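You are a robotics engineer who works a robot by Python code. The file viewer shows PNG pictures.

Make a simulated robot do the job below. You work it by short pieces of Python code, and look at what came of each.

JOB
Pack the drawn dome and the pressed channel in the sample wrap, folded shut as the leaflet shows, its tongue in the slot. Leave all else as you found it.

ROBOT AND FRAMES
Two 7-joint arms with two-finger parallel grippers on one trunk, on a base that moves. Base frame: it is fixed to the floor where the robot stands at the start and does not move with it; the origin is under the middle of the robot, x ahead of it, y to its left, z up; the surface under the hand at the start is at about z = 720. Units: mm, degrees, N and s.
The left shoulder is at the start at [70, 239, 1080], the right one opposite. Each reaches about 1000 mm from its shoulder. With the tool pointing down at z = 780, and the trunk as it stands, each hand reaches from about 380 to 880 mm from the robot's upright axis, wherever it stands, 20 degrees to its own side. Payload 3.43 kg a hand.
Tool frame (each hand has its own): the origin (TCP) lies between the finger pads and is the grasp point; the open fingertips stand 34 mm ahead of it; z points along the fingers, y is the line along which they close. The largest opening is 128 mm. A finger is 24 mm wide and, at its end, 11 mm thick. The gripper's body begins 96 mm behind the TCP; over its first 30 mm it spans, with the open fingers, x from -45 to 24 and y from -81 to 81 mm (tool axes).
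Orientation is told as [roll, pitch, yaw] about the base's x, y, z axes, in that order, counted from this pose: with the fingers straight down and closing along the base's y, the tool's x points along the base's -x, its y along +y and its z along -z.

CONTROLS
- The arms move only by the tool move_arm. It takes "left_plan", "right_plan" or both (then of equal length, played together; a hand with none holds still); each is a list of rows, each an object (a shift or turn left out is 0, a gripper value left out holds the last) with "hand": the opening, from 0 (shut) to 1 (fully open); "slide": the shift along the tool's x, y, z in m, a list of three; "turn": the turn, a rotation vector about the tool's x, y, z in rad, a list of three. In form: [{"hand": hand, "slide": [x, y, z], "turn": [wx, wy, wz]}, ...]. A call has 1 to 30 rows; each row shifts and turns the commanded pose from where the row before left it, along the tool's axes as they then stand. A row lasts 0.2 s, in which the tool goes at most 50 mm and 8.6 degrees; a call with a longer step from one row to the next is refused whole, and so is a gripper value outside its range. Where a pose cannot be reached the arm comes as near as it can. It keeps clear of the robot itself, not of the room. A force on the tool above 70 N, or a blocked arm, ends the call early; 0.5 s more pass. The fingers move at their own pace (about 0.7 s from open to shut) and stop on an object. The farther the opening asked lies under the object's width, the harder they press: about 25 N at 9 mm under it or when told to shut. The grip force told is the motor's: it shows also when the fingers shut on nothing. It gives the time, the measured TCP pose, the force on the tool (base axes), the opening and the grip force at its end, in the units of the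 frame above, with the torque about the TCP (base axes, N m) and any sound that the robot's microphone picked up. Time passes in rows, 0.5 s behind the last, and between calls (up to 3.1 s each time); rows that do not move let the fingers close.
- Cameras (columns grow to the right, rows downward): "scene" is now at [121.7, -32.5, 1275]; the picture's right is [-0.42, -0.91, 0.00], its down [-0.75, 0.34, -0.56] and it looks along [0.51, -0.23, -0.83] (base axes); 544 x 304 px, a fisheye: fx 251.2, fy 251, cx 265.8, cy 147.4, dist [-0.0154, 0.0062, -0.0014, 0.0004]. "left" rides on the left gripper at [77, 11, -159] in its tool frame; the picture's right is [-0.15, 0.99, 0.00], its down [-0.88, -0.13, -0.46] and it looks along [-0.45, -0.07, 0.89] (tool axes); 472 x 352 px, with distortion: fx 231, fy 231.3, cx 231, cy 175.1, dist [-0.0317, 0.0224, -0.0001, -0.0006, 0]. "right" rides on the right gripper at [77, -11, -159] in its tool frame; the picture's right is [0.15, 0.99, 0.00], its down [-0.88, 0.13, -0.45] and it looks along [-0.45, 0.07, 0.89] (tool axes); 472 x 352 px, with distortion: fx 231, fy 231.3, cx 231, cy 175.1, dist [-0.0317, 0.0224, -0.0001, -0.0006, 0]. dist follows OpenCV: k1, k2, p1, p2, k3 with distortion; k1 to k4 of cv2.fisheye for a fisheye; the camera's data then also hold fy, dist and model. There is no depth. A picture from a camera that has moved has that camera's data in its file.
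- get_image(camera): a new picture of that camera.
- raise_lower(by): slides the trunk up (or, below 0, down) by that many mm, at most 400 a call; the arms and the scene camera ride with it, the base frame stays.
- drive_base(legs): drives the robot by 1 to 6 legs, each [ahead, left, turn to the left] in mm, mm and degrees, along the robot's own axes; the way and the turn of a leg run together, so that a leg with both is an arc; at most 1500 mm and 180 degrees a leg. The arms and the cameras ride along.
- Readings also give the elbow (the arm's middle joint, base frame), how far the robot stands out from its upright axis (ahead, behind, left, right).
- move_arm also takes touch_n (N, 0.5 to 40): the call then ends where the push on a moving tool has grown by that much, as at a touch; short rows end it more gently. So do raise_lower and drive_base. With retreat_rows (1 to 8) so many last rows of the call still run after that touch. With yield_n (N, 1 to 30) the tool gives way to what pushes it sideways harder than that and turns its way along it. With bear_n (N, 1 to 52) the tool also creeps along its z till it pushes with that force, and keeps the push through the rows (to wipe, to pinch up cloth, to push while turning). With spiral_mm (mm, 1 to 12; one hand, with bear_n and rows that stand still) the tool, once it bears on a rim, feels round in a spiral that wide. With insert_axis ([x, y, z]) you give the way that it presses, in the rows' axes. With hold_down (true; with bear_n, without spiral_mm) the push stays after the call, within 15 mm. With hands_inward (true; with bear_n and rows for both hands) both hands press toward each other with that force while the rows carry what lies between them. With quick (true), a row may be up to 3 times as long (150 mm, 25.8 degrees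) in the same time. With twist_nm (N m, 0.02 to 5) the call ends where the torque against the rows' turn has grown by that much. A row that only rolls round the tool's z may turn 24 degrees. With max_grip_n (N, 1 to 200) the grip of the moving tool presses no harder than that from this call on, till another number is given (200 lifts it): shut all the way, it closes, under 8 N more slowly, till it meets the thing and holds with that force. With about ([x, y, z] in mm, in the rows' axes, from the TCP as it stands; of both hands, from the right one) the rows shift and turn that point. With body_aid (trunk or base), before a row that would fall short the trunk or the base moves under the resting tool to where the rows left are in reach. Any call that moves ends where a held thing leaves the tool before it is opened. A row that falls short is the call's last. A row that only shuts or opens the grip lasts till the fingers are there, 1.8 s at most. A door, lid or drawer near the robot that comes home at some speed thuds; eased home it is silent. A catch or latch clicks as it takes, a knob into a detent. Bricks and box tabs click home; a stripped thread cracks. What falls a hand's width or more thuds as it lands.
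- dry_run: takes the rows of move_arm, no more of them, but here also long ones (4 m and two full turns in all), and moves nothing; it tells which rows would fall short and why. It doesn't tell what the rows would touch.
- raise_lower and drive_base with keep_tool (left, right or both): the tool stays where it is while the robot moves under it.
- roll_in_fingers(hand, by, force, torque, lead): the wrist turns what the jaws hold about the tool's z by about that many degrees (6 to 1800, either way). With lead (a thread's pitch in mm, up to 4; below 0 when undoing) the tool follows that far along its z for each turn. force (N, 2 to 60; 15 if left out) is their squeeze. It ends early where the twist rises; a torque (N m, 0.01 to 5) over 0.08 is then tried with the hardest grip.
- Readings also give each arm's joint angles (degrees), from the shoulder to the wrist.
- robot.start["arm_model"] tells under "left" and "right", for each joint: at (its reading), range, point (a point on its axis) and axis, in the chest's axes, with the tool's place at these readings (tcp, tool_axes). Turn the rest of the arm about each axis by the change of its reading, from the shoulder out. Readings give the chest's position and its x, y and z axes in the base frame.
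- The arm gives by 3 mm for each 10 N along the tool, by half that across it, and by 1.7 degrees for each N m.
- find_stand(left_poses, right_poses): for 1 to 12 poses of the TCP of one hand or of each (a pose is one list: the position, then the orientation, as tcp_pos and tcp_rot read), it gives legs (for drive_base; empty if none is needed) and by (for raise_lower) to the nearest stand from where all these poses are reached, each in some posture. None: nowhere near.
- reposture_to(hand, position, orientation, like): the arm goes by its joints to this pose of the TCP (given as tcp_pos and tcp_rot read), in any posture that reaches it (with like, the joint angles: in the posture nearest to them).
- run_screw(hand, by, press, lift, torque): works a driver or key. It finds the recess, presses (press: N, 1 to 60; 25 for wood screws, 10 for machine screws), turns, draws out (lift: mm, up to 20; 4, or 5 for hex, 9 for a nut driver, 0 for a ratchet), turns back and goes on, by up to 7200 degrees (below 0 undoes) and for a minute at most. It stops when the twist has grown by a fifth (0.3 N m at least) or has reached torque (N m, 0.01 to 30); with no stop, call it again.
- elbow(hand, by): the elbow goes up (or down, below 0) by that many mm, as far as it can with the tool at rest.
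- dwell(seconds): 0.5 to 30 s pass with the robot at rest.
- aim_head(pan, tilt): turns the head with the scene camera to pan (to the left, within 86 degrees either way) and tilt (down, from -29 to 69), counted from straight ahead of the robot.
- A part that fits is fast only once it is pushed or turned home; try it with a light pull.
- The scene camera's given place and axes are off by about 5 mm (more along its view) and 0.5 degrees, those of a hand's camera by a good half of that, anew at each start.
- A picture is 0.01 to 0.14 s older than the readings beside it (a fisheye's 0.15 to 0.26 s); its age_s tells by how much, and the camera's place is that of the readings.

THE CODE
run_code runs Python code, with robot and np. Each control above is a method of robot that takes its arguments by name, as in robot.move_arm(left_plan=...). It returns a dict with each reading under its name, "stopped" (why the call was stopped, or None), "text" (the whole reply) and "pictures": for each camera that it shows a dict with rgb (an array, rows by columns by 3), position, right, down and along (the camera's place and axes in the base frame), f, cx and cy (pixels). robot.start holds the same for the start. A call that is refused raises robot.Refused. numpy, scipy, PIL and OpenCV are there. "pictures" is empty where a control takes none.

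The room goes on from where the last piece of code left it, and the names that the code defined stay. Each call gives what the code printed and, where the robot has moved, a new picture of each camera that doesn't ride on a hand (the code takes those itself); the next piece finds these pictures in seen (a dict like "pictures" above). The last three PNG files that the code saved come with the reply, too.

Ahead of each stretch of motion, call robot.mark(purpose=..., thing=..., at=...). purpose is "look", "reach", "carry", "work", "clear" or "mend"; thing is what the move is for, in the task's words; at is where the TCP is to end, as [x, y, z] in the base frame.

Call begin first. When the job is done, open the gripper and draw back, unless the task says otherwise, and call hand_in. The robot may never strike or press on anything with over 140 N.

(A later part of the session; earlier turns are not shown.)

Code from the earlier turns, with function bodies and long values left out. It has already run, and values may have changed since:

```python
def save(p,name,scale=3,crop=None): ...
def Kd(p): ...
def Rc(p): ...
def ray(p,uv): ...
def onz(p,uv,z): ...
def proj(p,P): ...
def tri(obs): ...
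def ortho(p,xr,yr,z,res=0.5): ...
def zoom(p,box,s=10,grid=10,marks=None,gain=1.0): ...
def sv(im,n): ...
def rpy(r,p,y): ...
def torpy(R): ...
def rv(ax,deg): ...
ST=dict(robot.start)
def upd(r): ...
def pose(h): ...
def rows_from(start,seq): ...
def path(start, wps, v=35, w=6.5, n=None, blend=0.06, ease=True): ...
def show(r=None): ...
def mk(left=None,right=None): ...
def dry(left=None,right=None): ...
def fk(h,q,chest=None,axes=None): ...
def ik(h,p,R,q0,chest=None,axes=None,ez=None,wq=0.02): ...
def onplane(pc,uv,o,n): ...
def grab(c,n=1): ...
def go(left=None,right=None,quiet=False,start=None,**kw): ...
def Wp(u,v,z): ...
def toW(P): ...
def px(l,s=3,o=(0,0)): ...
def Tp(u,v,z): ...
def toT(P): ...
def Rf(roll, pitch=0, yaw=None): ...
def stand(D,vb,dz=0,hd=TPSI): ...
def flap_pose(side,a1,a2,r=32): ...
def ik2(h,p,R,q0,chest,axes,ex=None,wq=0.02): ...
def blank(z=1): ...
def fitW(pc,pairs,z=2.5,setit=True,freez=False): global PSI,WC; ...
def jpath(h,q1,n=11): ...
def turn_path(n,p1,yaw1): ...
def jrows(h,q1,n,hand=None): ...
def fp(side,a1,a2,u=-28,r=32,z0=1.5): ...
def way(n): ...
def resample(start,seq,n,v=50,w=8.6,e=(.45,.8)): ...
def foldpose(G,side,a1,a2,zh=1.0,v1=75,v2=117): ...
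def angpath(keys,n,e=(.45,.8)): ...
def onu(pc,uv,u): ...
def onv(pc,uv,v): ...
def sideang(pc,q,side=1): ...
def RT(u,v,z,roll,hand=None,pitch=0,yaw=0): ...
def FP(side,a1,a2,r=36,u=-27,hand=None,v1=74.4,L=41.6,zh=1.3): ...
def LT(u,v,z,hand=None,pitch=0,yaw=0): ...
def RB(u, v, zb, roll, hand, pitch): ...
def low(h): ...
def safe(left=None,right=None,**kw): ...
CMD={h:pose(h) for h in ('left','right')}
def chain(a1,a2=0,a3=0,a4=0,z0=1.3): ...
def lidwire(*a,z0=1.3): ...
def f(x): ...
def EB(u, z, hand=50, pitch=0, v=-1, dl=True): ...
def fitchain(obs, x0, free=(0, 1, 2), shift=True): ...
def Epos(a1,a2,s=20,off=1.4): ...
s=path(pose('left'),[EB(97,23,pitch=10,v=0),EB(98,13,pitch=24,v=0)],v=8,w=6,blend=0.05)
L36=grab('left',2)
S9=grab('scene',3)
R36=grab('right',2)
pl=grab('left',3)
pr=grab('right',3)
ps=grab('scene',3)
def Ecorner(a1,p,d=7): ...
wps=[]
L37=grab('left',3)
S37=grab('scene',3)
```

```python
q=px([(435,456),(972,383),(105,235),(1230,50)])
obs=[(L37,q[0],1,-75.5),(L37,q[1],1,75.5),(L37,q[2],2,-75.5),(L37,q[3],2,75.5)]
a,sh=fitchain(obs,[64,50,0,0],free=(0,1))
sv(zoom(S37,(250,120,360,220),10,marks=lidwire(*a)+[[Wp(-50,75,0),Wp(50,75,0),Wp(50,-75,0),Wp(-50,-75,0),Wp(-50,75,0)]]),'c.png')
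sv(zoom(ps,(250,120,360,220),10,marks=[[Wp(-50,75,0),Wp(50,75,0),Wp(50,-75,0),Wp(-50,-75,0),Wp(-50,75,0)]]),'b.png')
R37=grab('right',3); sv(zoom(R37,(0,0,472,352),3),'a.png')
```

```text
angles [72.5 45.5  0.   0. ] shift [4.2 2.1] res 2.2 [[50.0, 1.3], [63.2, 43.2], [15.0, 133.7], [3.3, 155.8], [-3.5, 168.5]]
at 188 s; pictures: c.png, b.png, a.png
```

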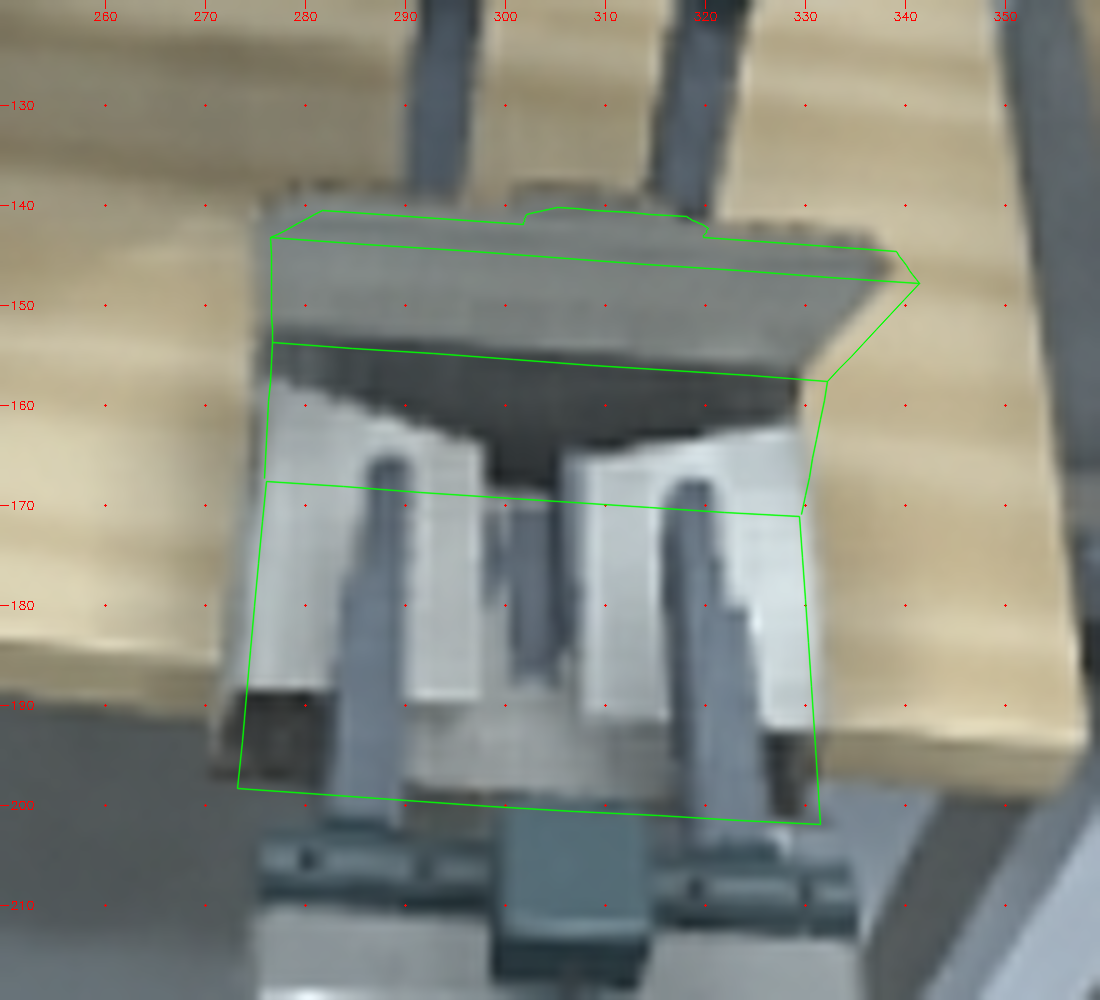

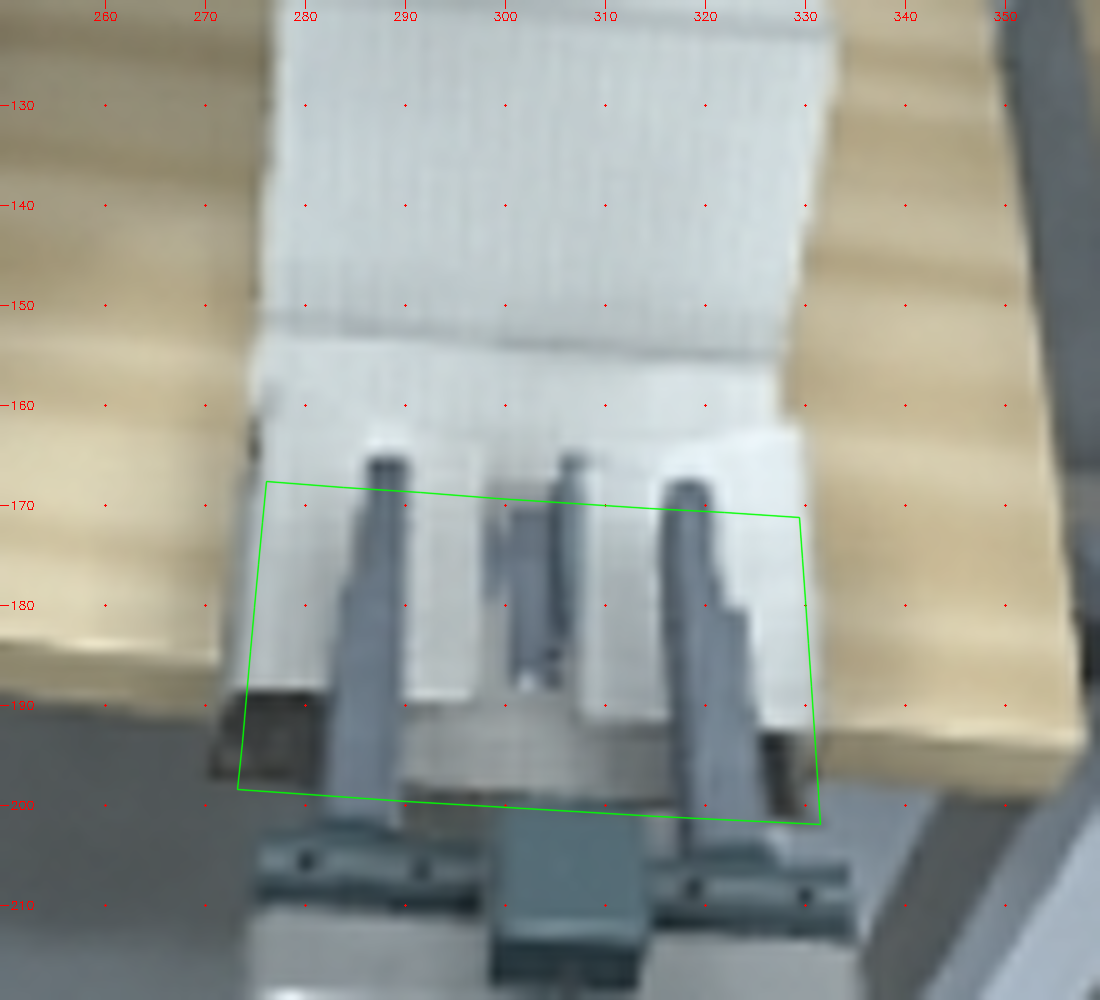

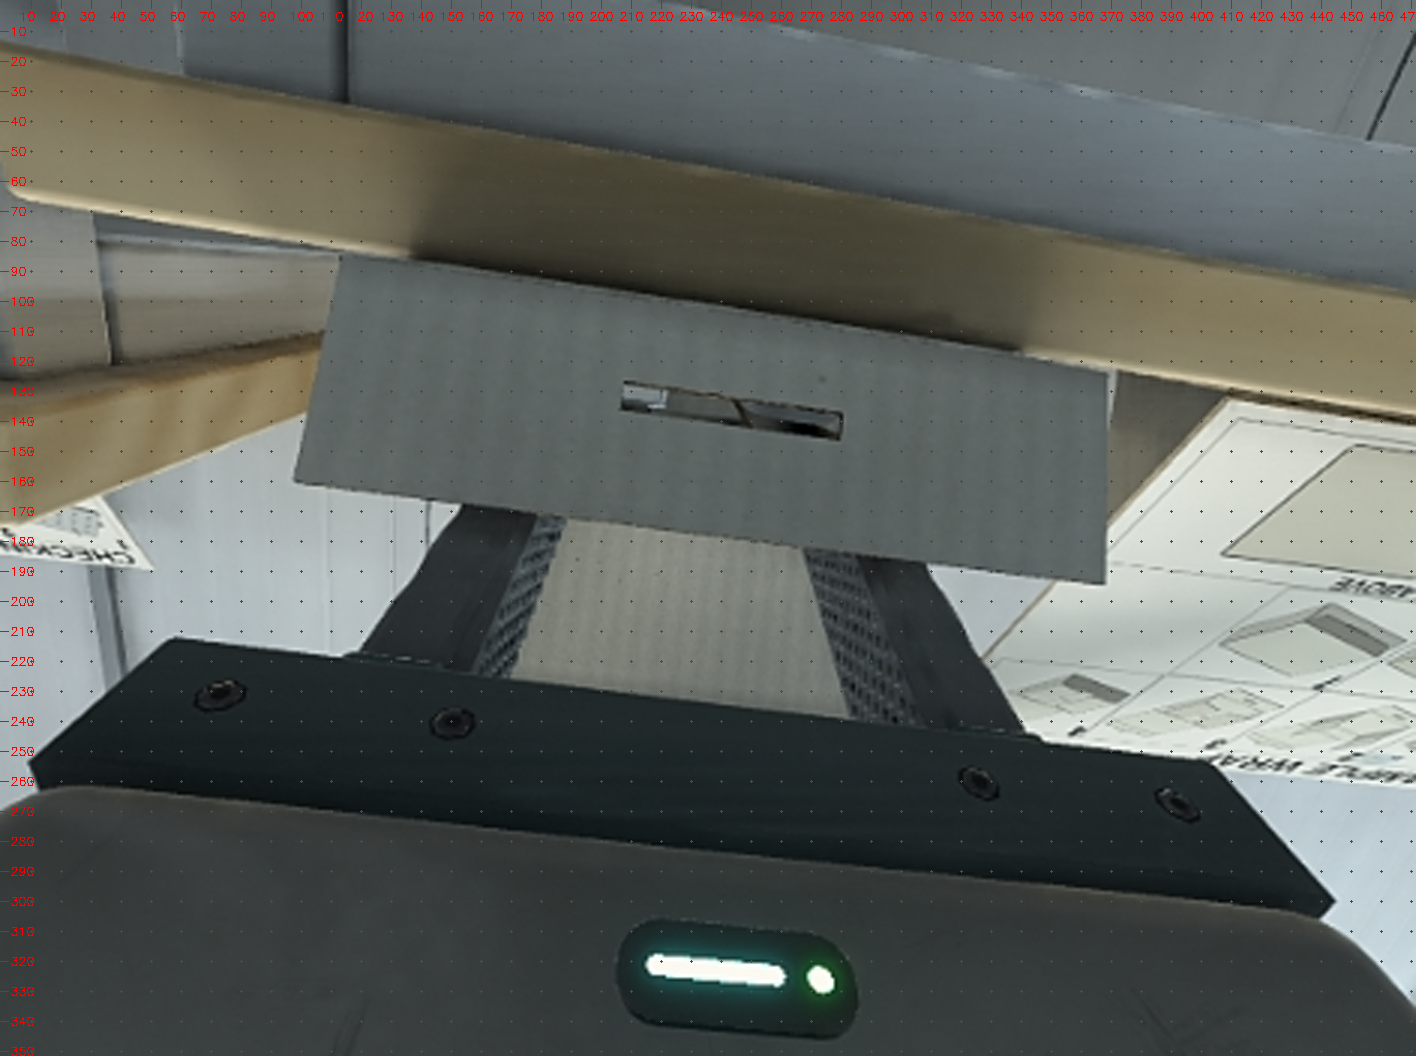

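```python
wps=[EB(61,36,50,7,v=0),EB(53,37.5,50,3,v=0)]
robot.mark(purpose='work',thing='sample wrap back wall',at=[float(x) for x in wps[-1][0]])
r=safe(left=path(pose('left'),wps,v=4,w=2.5),touch_n=4)
print(low('left'), low('right'))
L38=grab('left',3); S38=grab('scene',3); R38=grab('right',3)
sv(zoom(L38,(0,0,472,352),3),'a.png'); sv(zoom(S38,(250,120,360,220),10,marks=[[Wp(-50,75,0),Wp(50,75,0),Wp(50,-75,0),Wp(-50,-75,0),Wp(-50,75,0)]]),'c.png'); sv(zoom(R38,(0,0,472,352),3),'b.png')
```

```text
left meas-summed cmd [0.7 0.5 0.1] [ 0.3 -0.   0.1]
t 190.5 stopped: None | chest [-289.2, -410.9, 1059.5] base [-292.4, -415.7, 8.2]
left [292.1, -357.8, 792.6] [0.0, 3.1, 11.0] F [1.6, 0.5, 0.1] T [0.01, -0.08, -0.04] w 49.7 g 0.1 
    q [101.4, 8.8, -111.1, 90.0, 104.9, -71.6, 78.8] elbow [154.1, -68.6, 1132.9]
right [206.3, -373.8, 771.7] [2.4, -82.3, 8.5] F [-1.9, 0.2, 6.3] T [0.27, -0.13, 0.04] w 65.8 g 0.1 
    q [5.5, 12.9, -56.1, 133.2, -52.4, -72.0, 50.0] elbow [-119.2, -697.7, 639.6]
    ["left joints allow a turn about the tool's z of: [250.0, -110.0]"]
[[ 52.8 -25.6  39.3]
 [ 52.6  24.1  39.3]] [[ 11.4 -33.1  35.1]
 [ 11.3  32.7  35.4]]
at 191 s; pictures: scene, a.png, c.png, b.png
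```

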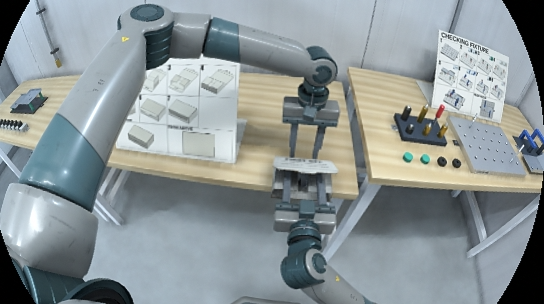

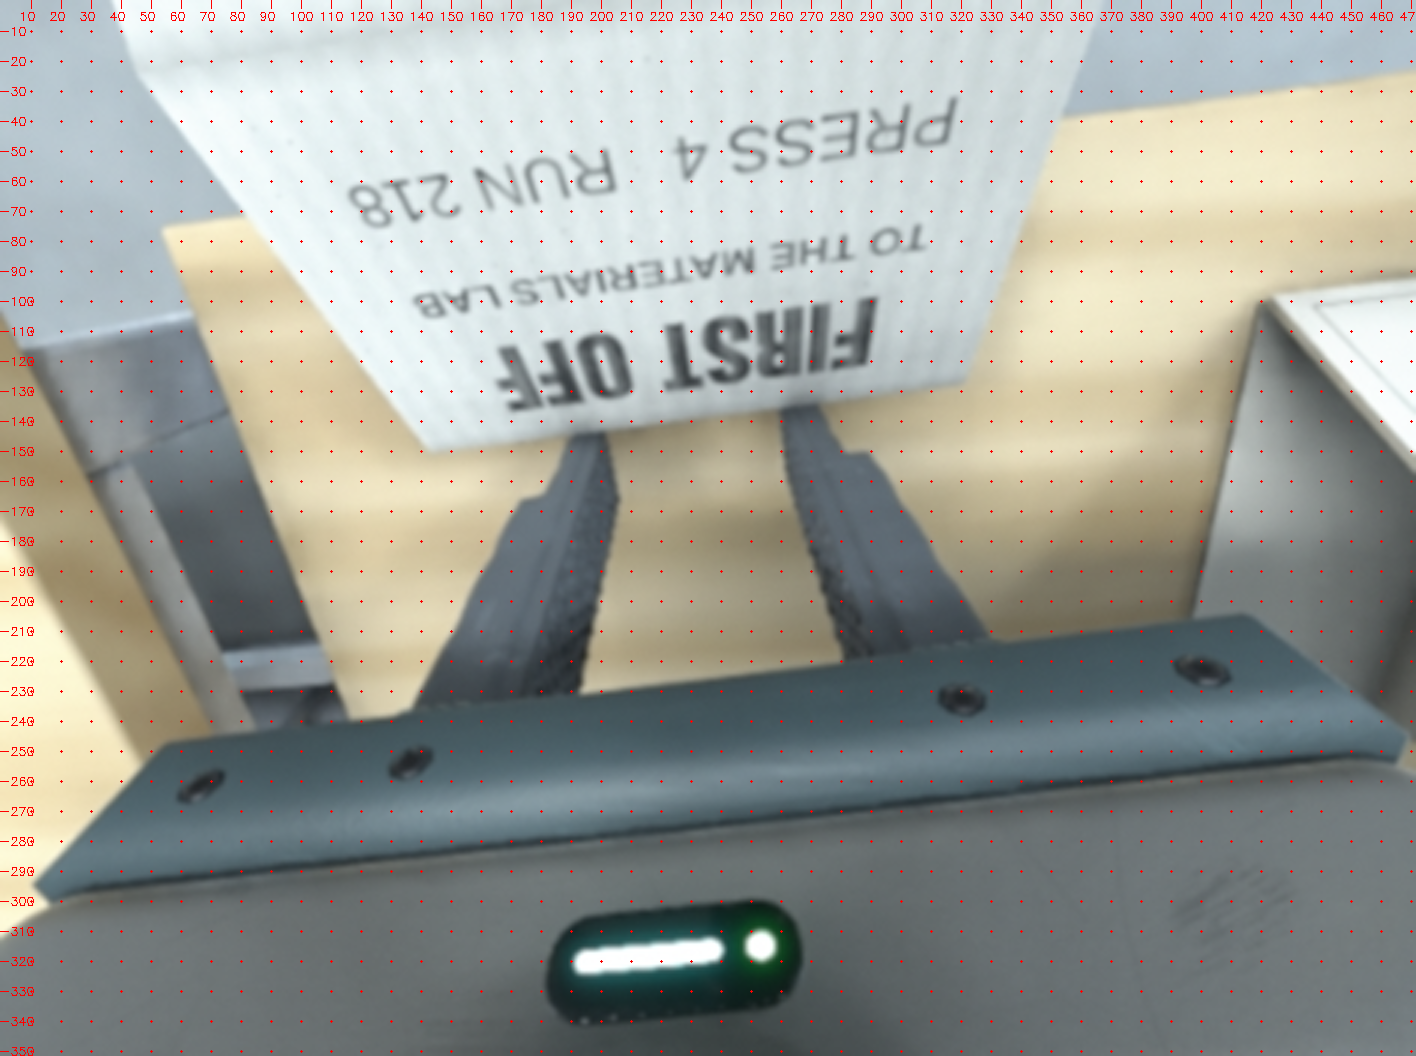

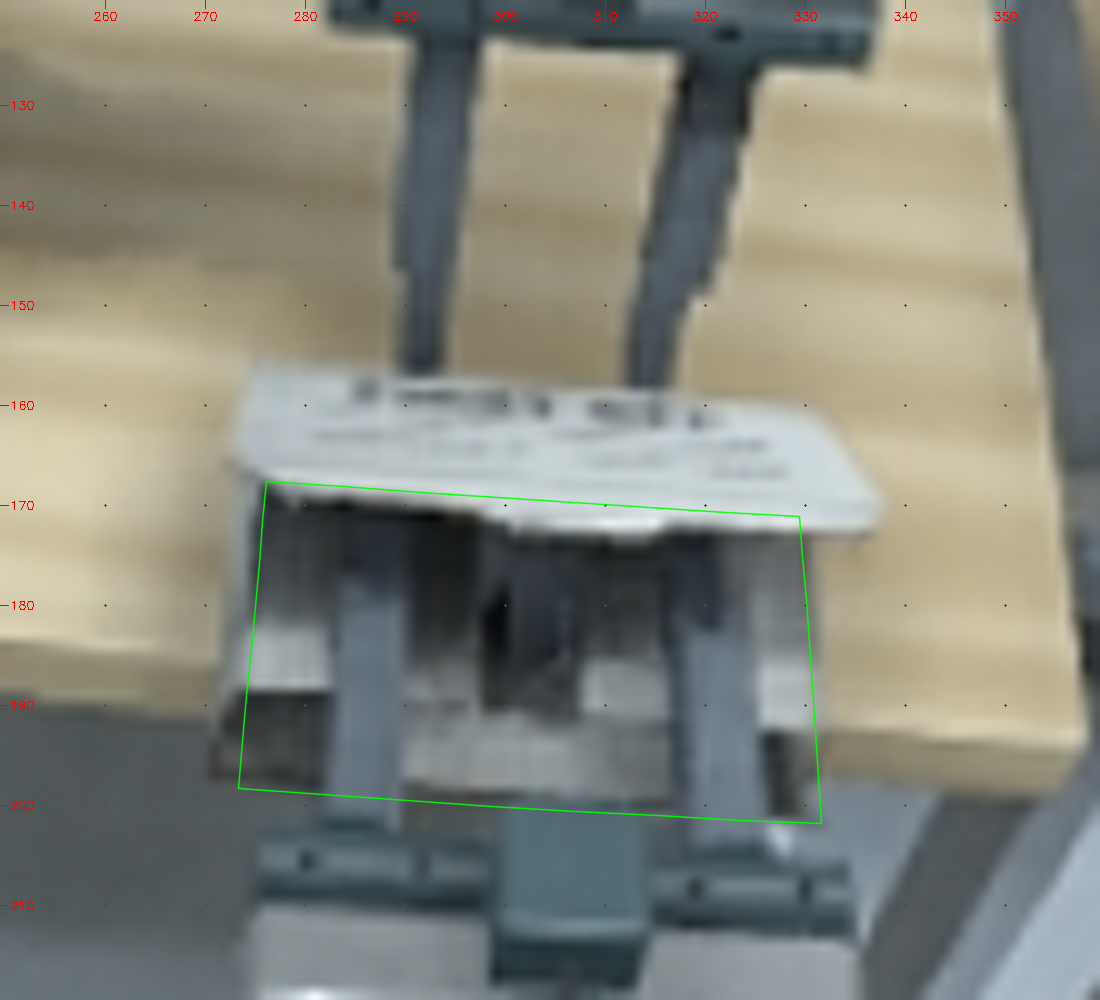

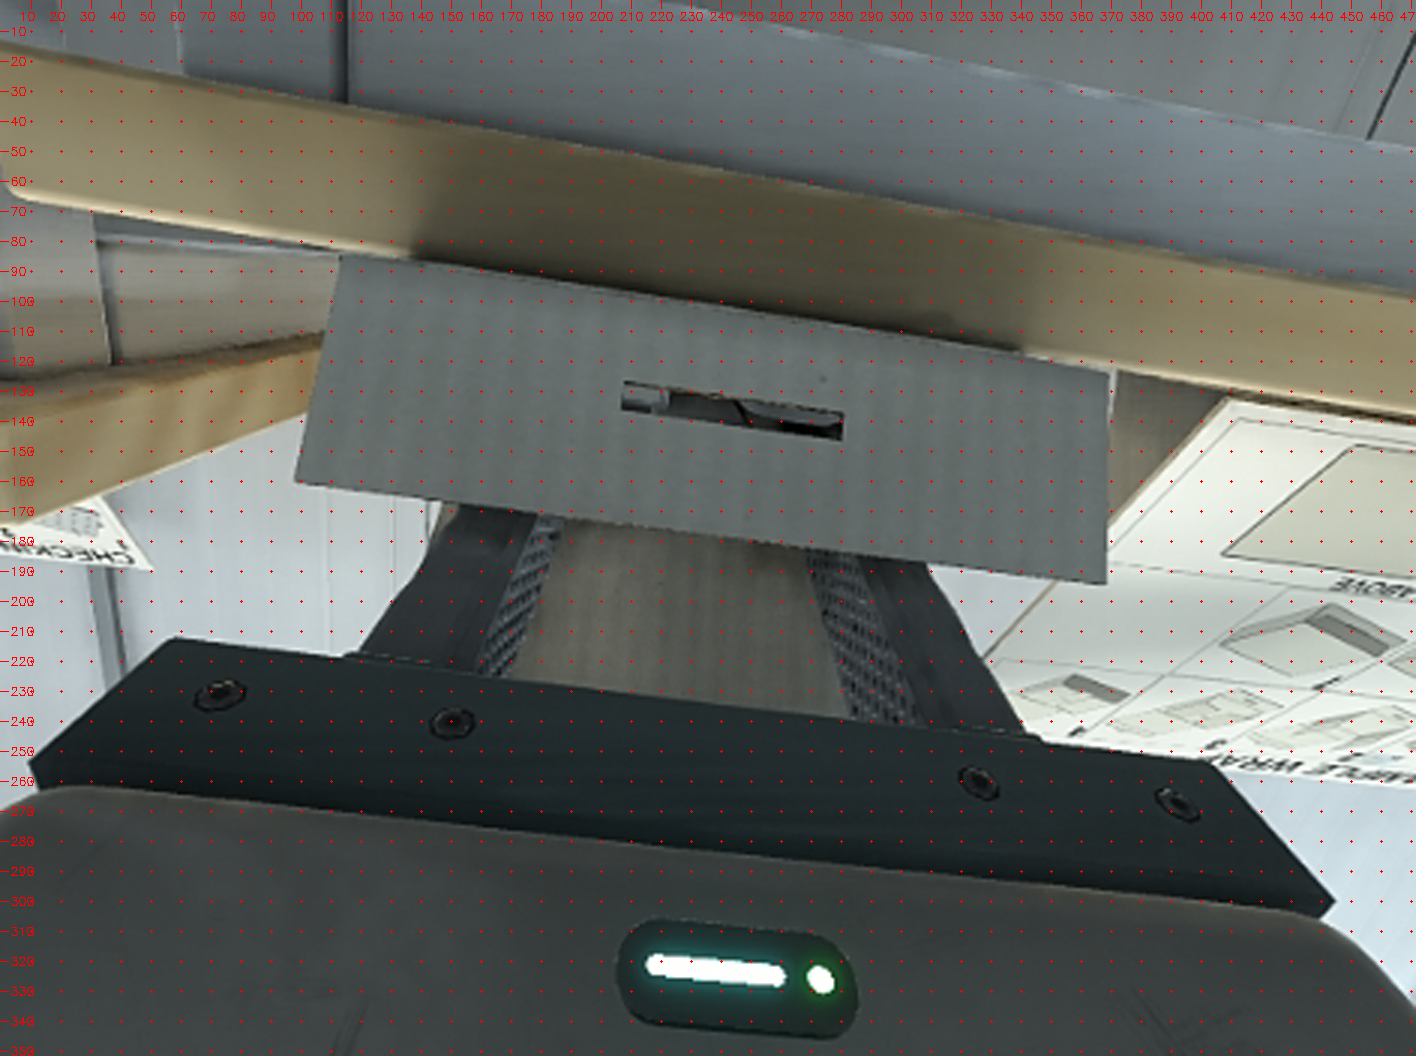

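```python
q=px([(429,451),(965,381),(140,75)])
def sp(x,y,s=10,o=(250,120)): return np.array([x/s-.5+o[0]+1.8,y/s-.5+o[1]+1.3])
obs=[(L38,q[0],1,-75.5),(L38,q[1],1,75.5),(L38,q[2],2,-75.5),(S38,sp(880,503),2,-75.5),(S38,sp(235,460),2,75.5),(S38,sp(580,530),4,0),(S38,sp(252,366),1,75.5),(S38,sp(815,408),1,-75.5)]
a,sh=fitchain(obs,[88,48,0,0],free=(0,1))
a,sh=fitchain(obs[:3],[88,48,0,0],free=(0,1))
print(toW(onz(L38,q[0],765.5)),toW(onz(L38,q[1],765.5)))
p,R=pose('left'); w=25
marks=[[p+R@[12,s*w,34],p+R@[12,s*(w+11),34]] for s in (-1,1)]+[[p+R@[12,s*w,34],p+R@[12,s*w,-40]] for s in (-1,1)]+[[p+R@[12,s*w,34],p+R@[-12,s*w,34],p+R@[-12,s*w,-40]] for s in (-1,1)]
sv(zoom(L38,(150,110,320,230),8,marks=marks),'a.png')
```

```text
angles [90.6 53.1  0.   0. ] shift [-0.2  1. ] res 1.4 [[50.0, 1.3], [49.5, 45.2], [-33.2, 105.9], [-53.4, 120.7], [-65.0, 129.2]]
angles [90.4 54.1  0.   0. ] shift [-0.1  0.6] res 1.0 [[50.0, 1.3], [49.7, 45.2], [-33.8, 104.8], [-54.1, 119.3], [-65.9, 127.7]]
[[ 49.3 -75.   45.5]] [[50.5 76.7 45.5]]
at 191 s; pictures: a.png
```

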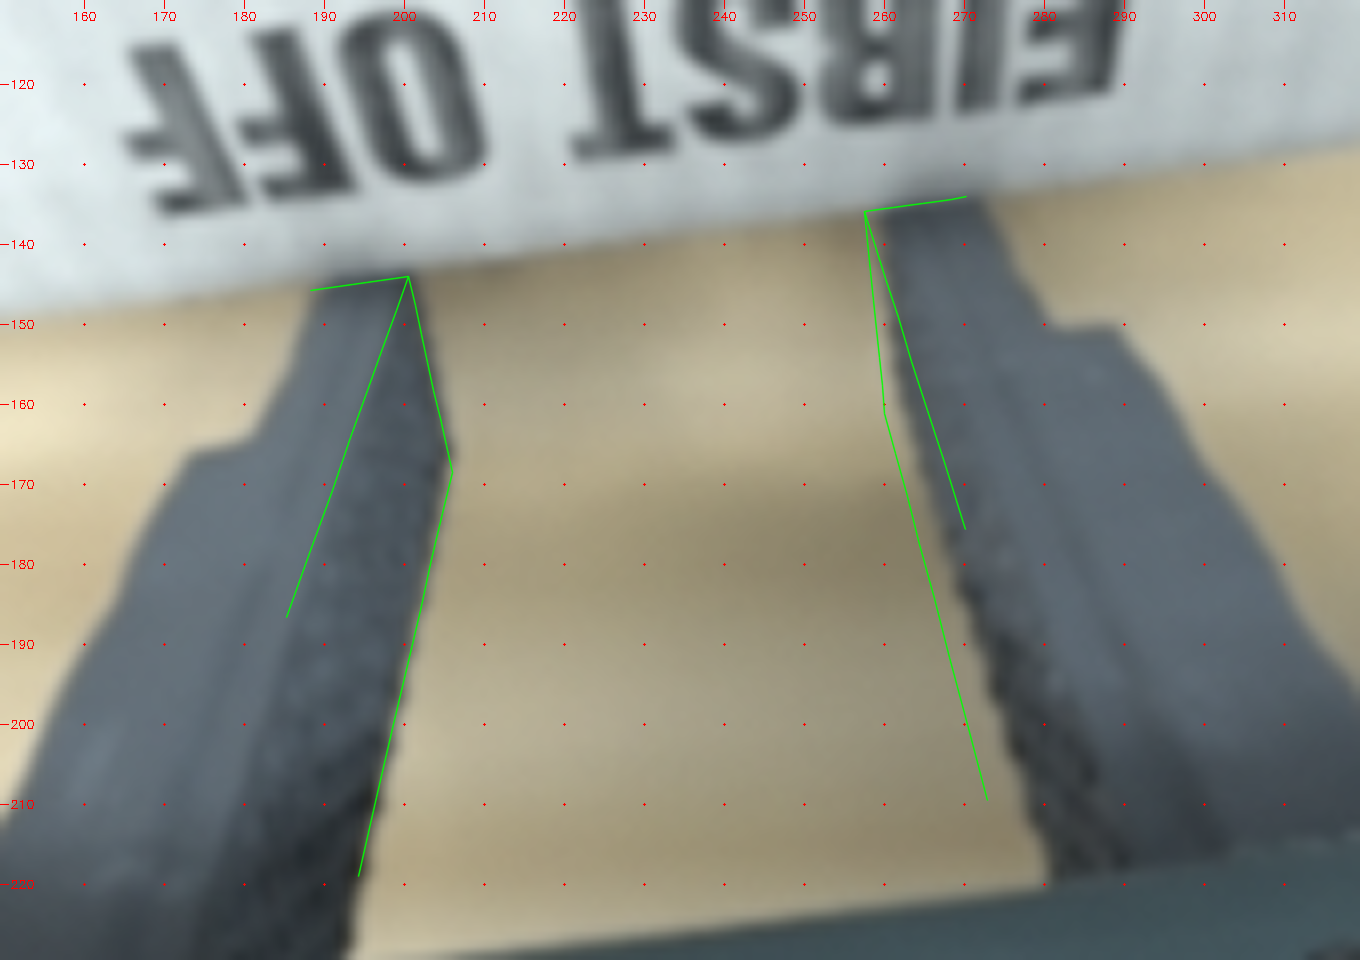

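```python
for pit in (-10,-20,-30):
  for roll in (90,270):
    wps=[RB(-80,0,48,180,65,8),RT(-100,0,55,180+(roll-180)*.3,40,0),RT(-95,0,70,roll,30,pit),RT(-85,0,40,roll,30,pit),RT(-55,0,35,roll,30,pit)]
    pa=path(pose('right'),wps,v=40,w=8)
    r=robot.dry_run(**mk(None,pa)); print(pit,roll,len(pa),r['text'][:400])
```

```text
-10 90 18 every row is in reach
-10 270 18 every row is in reach
-20 90 18 every row is in reach
-20 270 18 right hand would fall short: row 17, 18 (row 17: joint 7 at its end (1 is at the shoulder); short by 18.0 mm and 1.0 degrees; another posture of the arm reaches the last pose; with body_aid the robot looks for a place from which the rows are in reach)
-30 90 19 every row is in reach
-30 270 19 right hand would fall short: row 17, 18, 19 (row 17: joint 6, 7 at its end (1 is at the shoulder); short by 16.0 mm and 3.0 degrees; another posture of the arm reaches the last pose; with body_aid the robot looks for a place from which the rows are in reach)
at 191 s; pictures: scene
```

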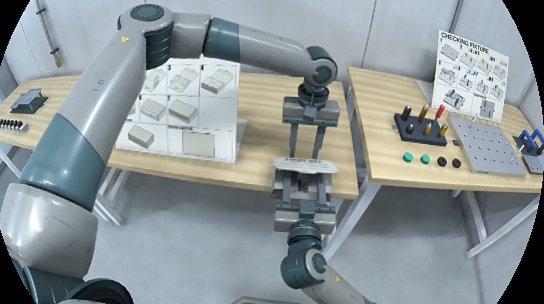

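```python
def safe2(left=None,right=None,**kw):
    st={h:CMD[h] for h,x in (('left',left),('right',right)) if x is not None}
    return safe(left=left,right=right,start=st,**kw)
print(CMD['left'][0]-pose('left')[0])
wps=[EB(52.0,43.5,50,13,v=0,dl=False),EB(50.5,47.5,50,21,v=0,dl=False),EB(44,51.5,50,26,v=0),EB(35,56.3,50,27,v=0)]
robot.mark(purpose='work',thing='sample wrap lid',at=[float(x) for x in wps[-1][0]])
r=safe2(left=path(CMD['left'],wps,v=5,w=3.5),touch_n=5)
print(low('left'), low('right'))
L39=grab('left',3); S39=grab('scene',3); R39=grab('right',3)
FL=[[Wp(-50,75,0),Wp(50,75,0),Wp(50,-75,0),Wp(-50,-75,0),Wp(-50,75,0)]]
sv(zoom(L39,(0,0,472,352),3,marks=lidwire(90,63)),'a.png'); sv(zoom(S39,(250,120,360,220),10,marks=FL+lidwire(90,63)),'c.png'); sv(zoom(R39,(0,0,472,352),3),'b.png')
```

```text
[-0.7 -0.5 -0.1]
left meas-summed cmd [ 0.5 -0.6 -1.2] [ 0.2 -0.2 -0.2]
t 193.1 stopped: None | chest [-288.8, -411.3, 1058.4] base [-292.4, -415.7, 8.2]
left [287.2, -358.7, 799.9] [0.2, 26.8, 10.7] F [1.4, 0.6, 1.7] T [0.02, 0.0, -0.05] w 49.7 g 0.1 
    q [94.7, 5.1, -106.5, 68.5, 124.0, -89.5, 61.1] elbow [166.0, -95.9, 1080.3]
right [206.6, -373.5, 771.9] [2.0, -82.0, 8.9] F [-1.8, -1.4, 4.5] T [0.23, -0.08, -0.02] w 65.4 g 0.1 
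    q [6.1, 13.0, -56.6, 133.3, -52.3, -72.8, 50.0] elbow [-114.3, -697.6, 637.3]
    ["left joints allow a turn about the tool's z of: [240.0, -130.0]"]
[[ 35.4 -25.3  54.9]
 [ 35.6  24.4  55. ]] [[ 11.6 -32.7  35.1]
 [ 11.5  32.7  35.4]]
at 193 s; pictures: scene, a.png, c.png, b.png
```

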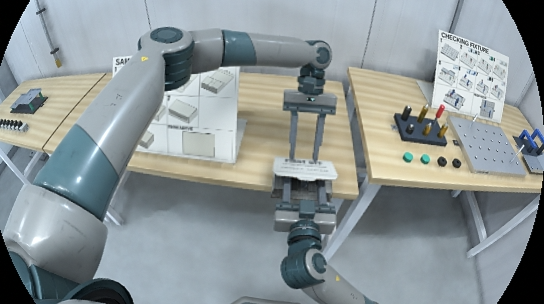

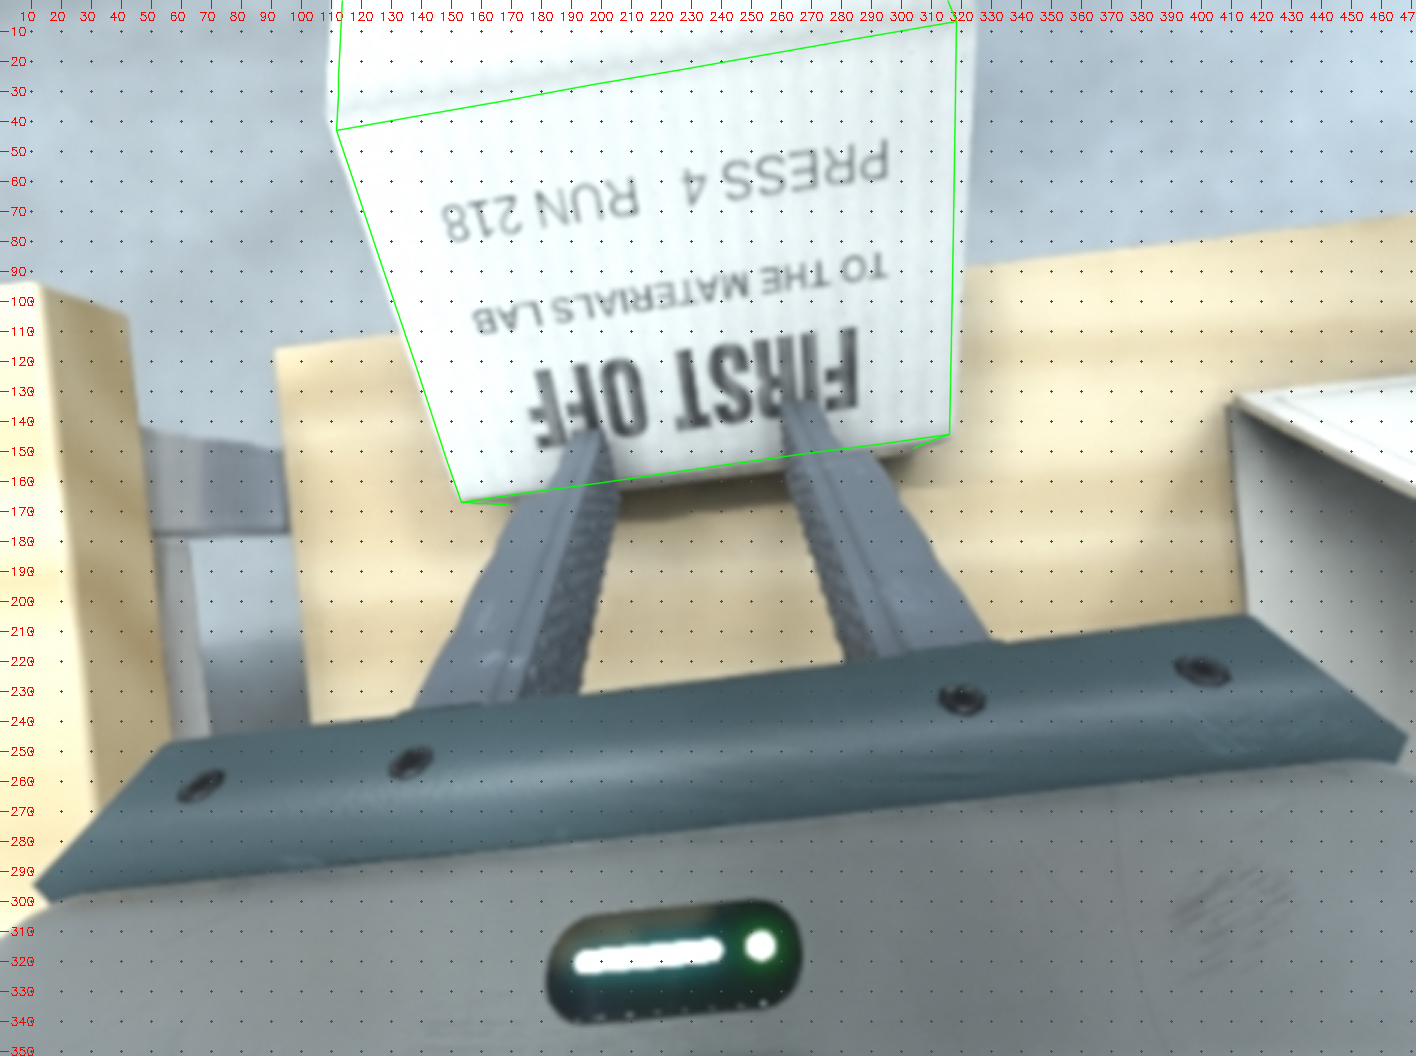

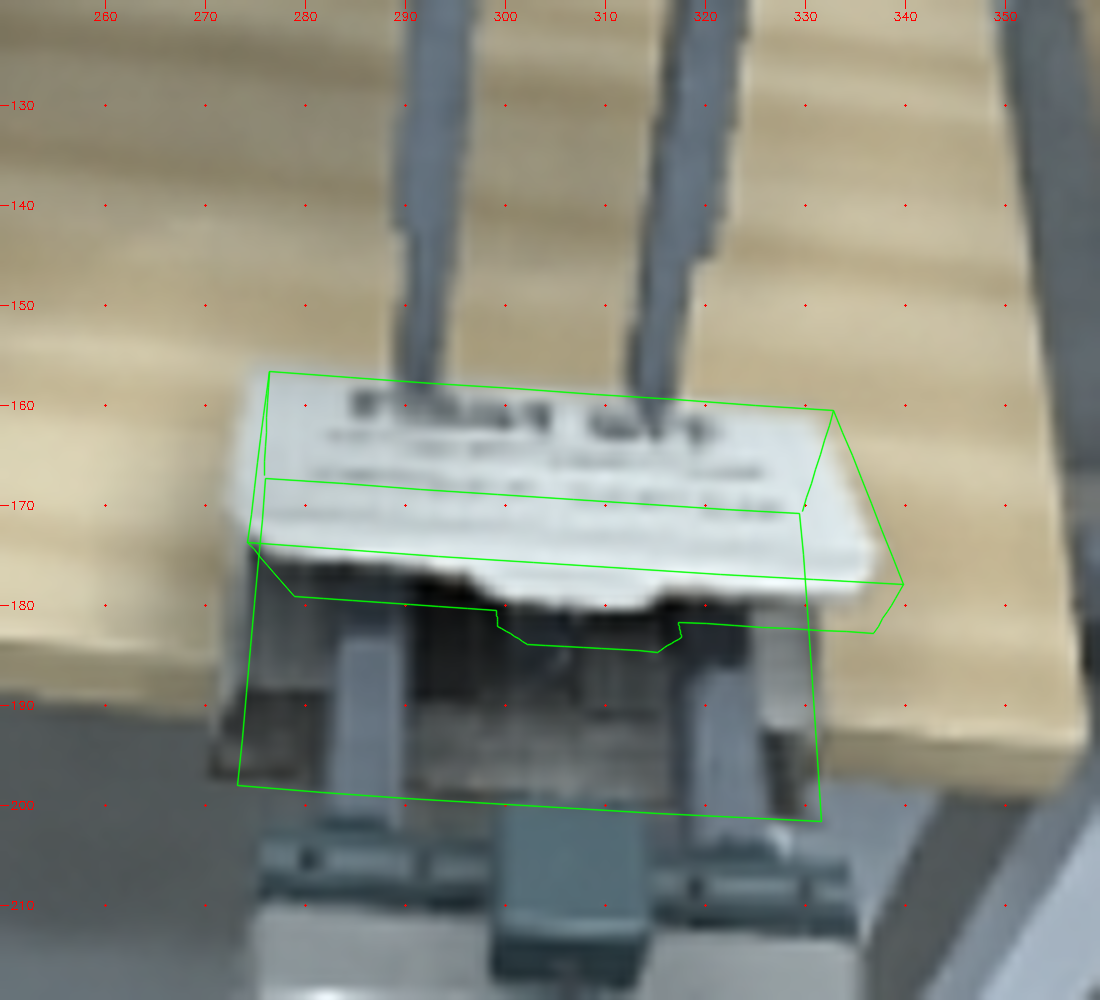

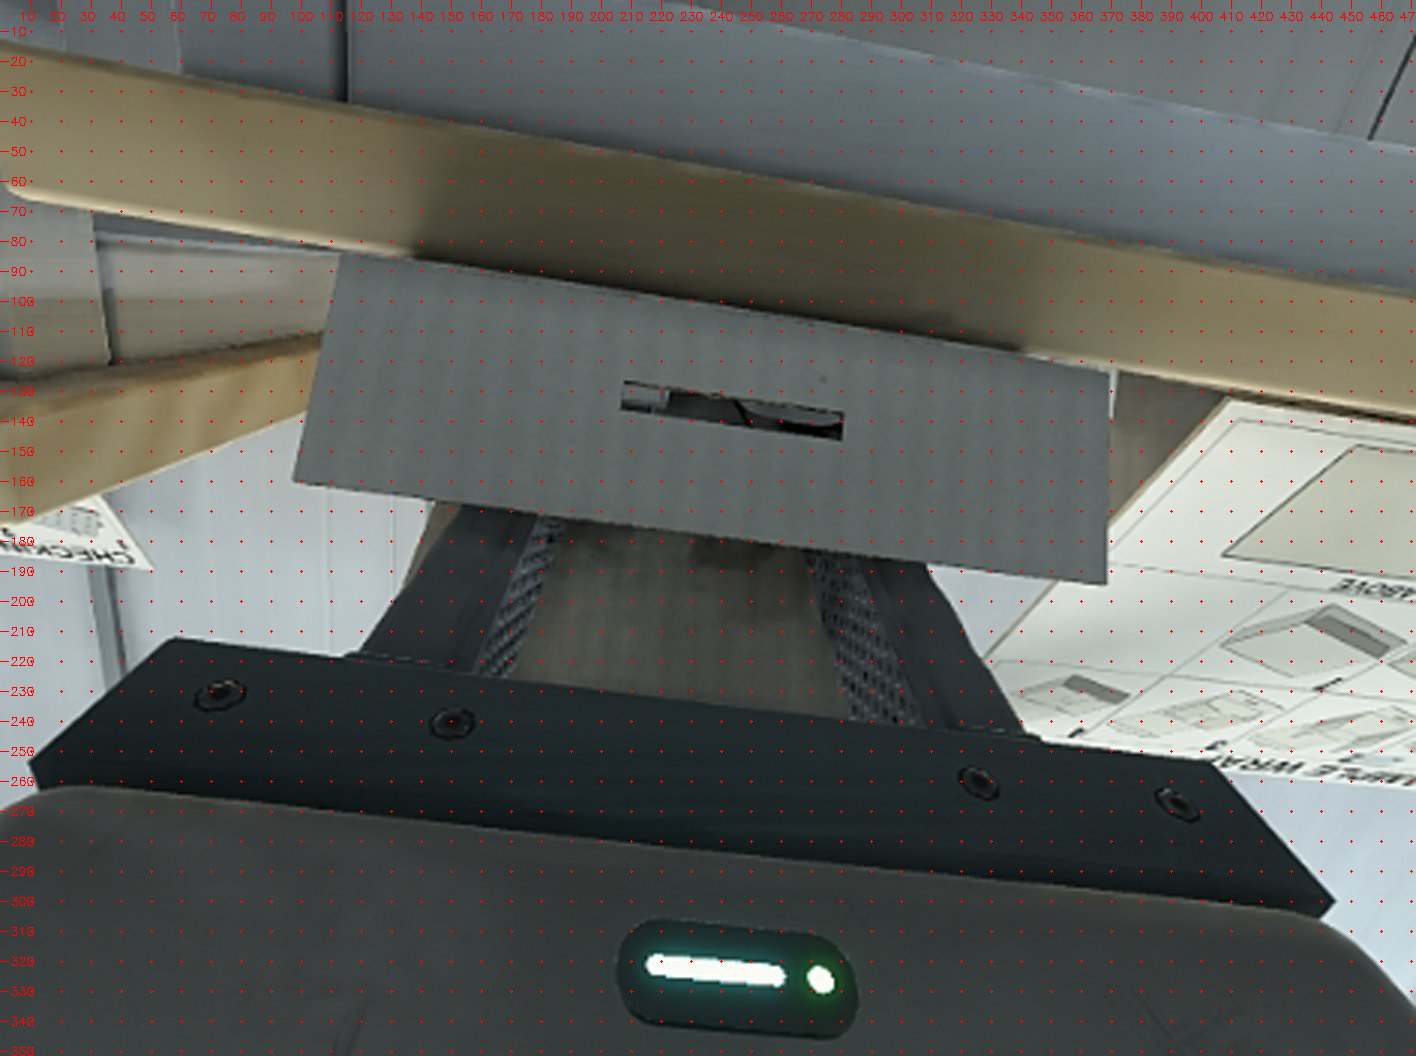

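```python
sv(zoom(L39,(130,110,340,200),7,gain=0.85),'a.png'); sv(zoom(L39,(90,0,340,90),6,gain=0.85),'b.png')
q=px([(458,504),(957,436),(329,112),(975,12)])
obs=[(L39,q[0],1,-75.5),(L39,q[1],1,75.5),(L39,q[2],2,-75.5),(L39,q[3],2,75.5),(S39,sp(876,548),2,-75.5),(S39,sp(570,606),4,0)]
a,sh=fitchain(obs,[88,60,0,0],free=(0,1),z0=2.0)
a,sh=fitchain(obs,[88,60,0,0],free=(0,1),z0=2.0,shift=False) if False else (a,sh)
```

```text
Traceback (most recent call last):
  File "code80", line 4, in <module>
    a,sh=fitchain(obs,[88,60,0,0],free=(0,1),z0=2.0)
         ~~~~~~~~^^^^^^^^^^^^^^^^^^^^^^^^^^^^^^^^^^^
TypeError: fitchain() got an unexpected keyword argument 'z0'. Did you mean 'x0'?
at 193 s; pictures: a.png, b.png
```

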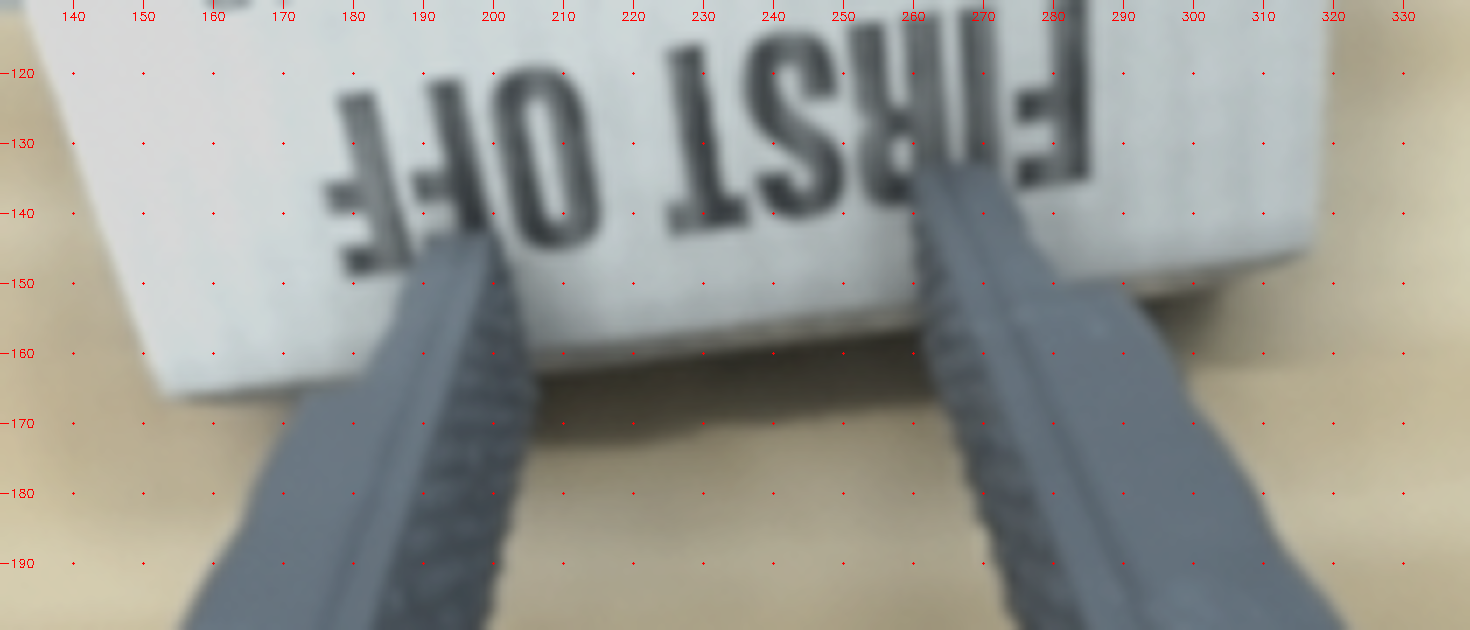

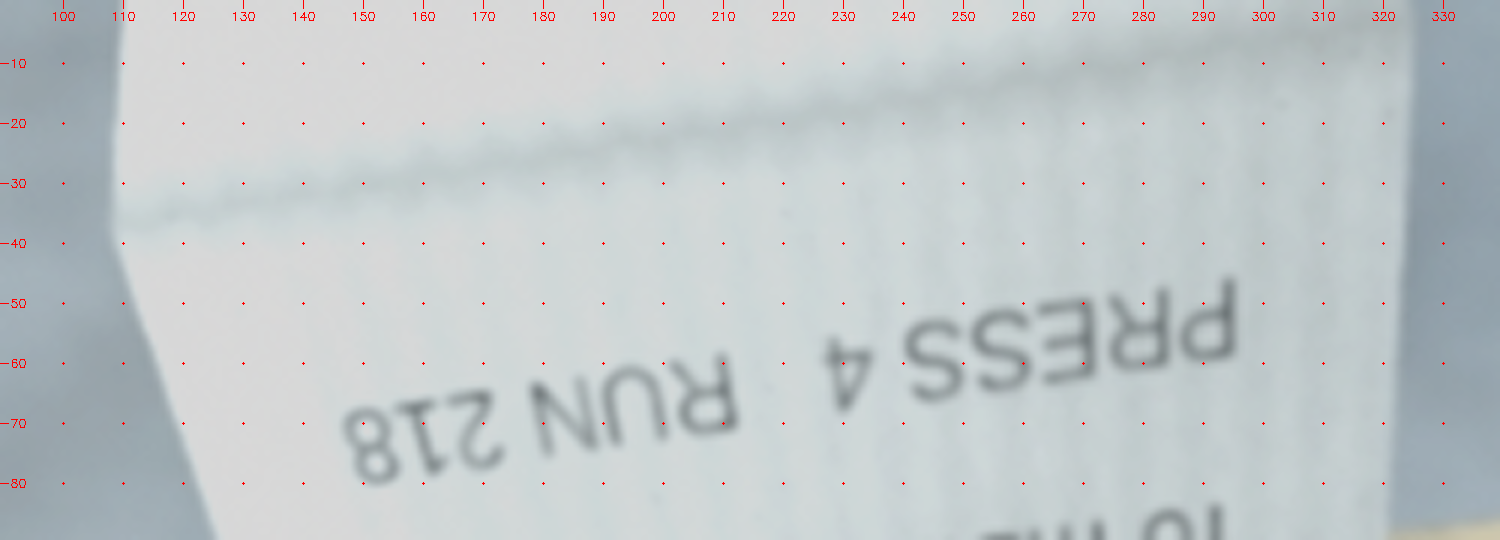

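```python
wps=[EB(32.3,57.2,50,26.5,v=0),EB(32.0,53.6,50,26,v=0)]
robot.mark(purpose='work',thing='sample wrap lid',at=[float(x) for x in wps[-1][0]])
r=safe2(left=path(CMD['left'],wps,v=1.5,w=3.5,ease=False),touch_n=6)
print(low('left'), low('right'))
L40=grab('left',3)
sv(zoom(L40,(90,0,360,200),5,gain=0.85,marks=lidwire(90,64)),'a.png')
```

```text
left meas-summed cmd [ 1.4 -1.2  1.4] [ 0.2  0.1 -0.1]
t 194.3 stopped: None | chest [-289.2, -411.0, 1058.6] base [-292.4, -415.6, 8.2]
left [284.7, -360.0, 800.3] [0.3, 26.1, 10.8] F [0.3, 1.0, 5.7] T [0.03, 0.04, -0.05] w 49.8 g 0.0 
    q [94.9, 5.5, -106.5, 69.9, 123.6, -88.8, 61.9] elbow [166.3, -91.8, 1085.5]
right [207.4, -373.3, 772.4] [2.8, -82.2, 8.1] F [-1.7, 0.4, 5.7] T [0.23, -0.15, 0.01] w 65.8 g 0.1 
    q [6.1, 13.1, -56.5, 133.2, -52.3, -72.6, 50.3] elbow [-114.3, -697.6, 637.3]
    ["left joints allow a turn about the tool's z of: [240.0, -130.0]"]
[[ 33.  -26.2  54.9]
 [ 33.1  23.6  55.2]] [[ 12.5 -32.8  35.7]
 [ 12.4  33.   36.1]]
at 194 s; pictures: scene, a.png
```

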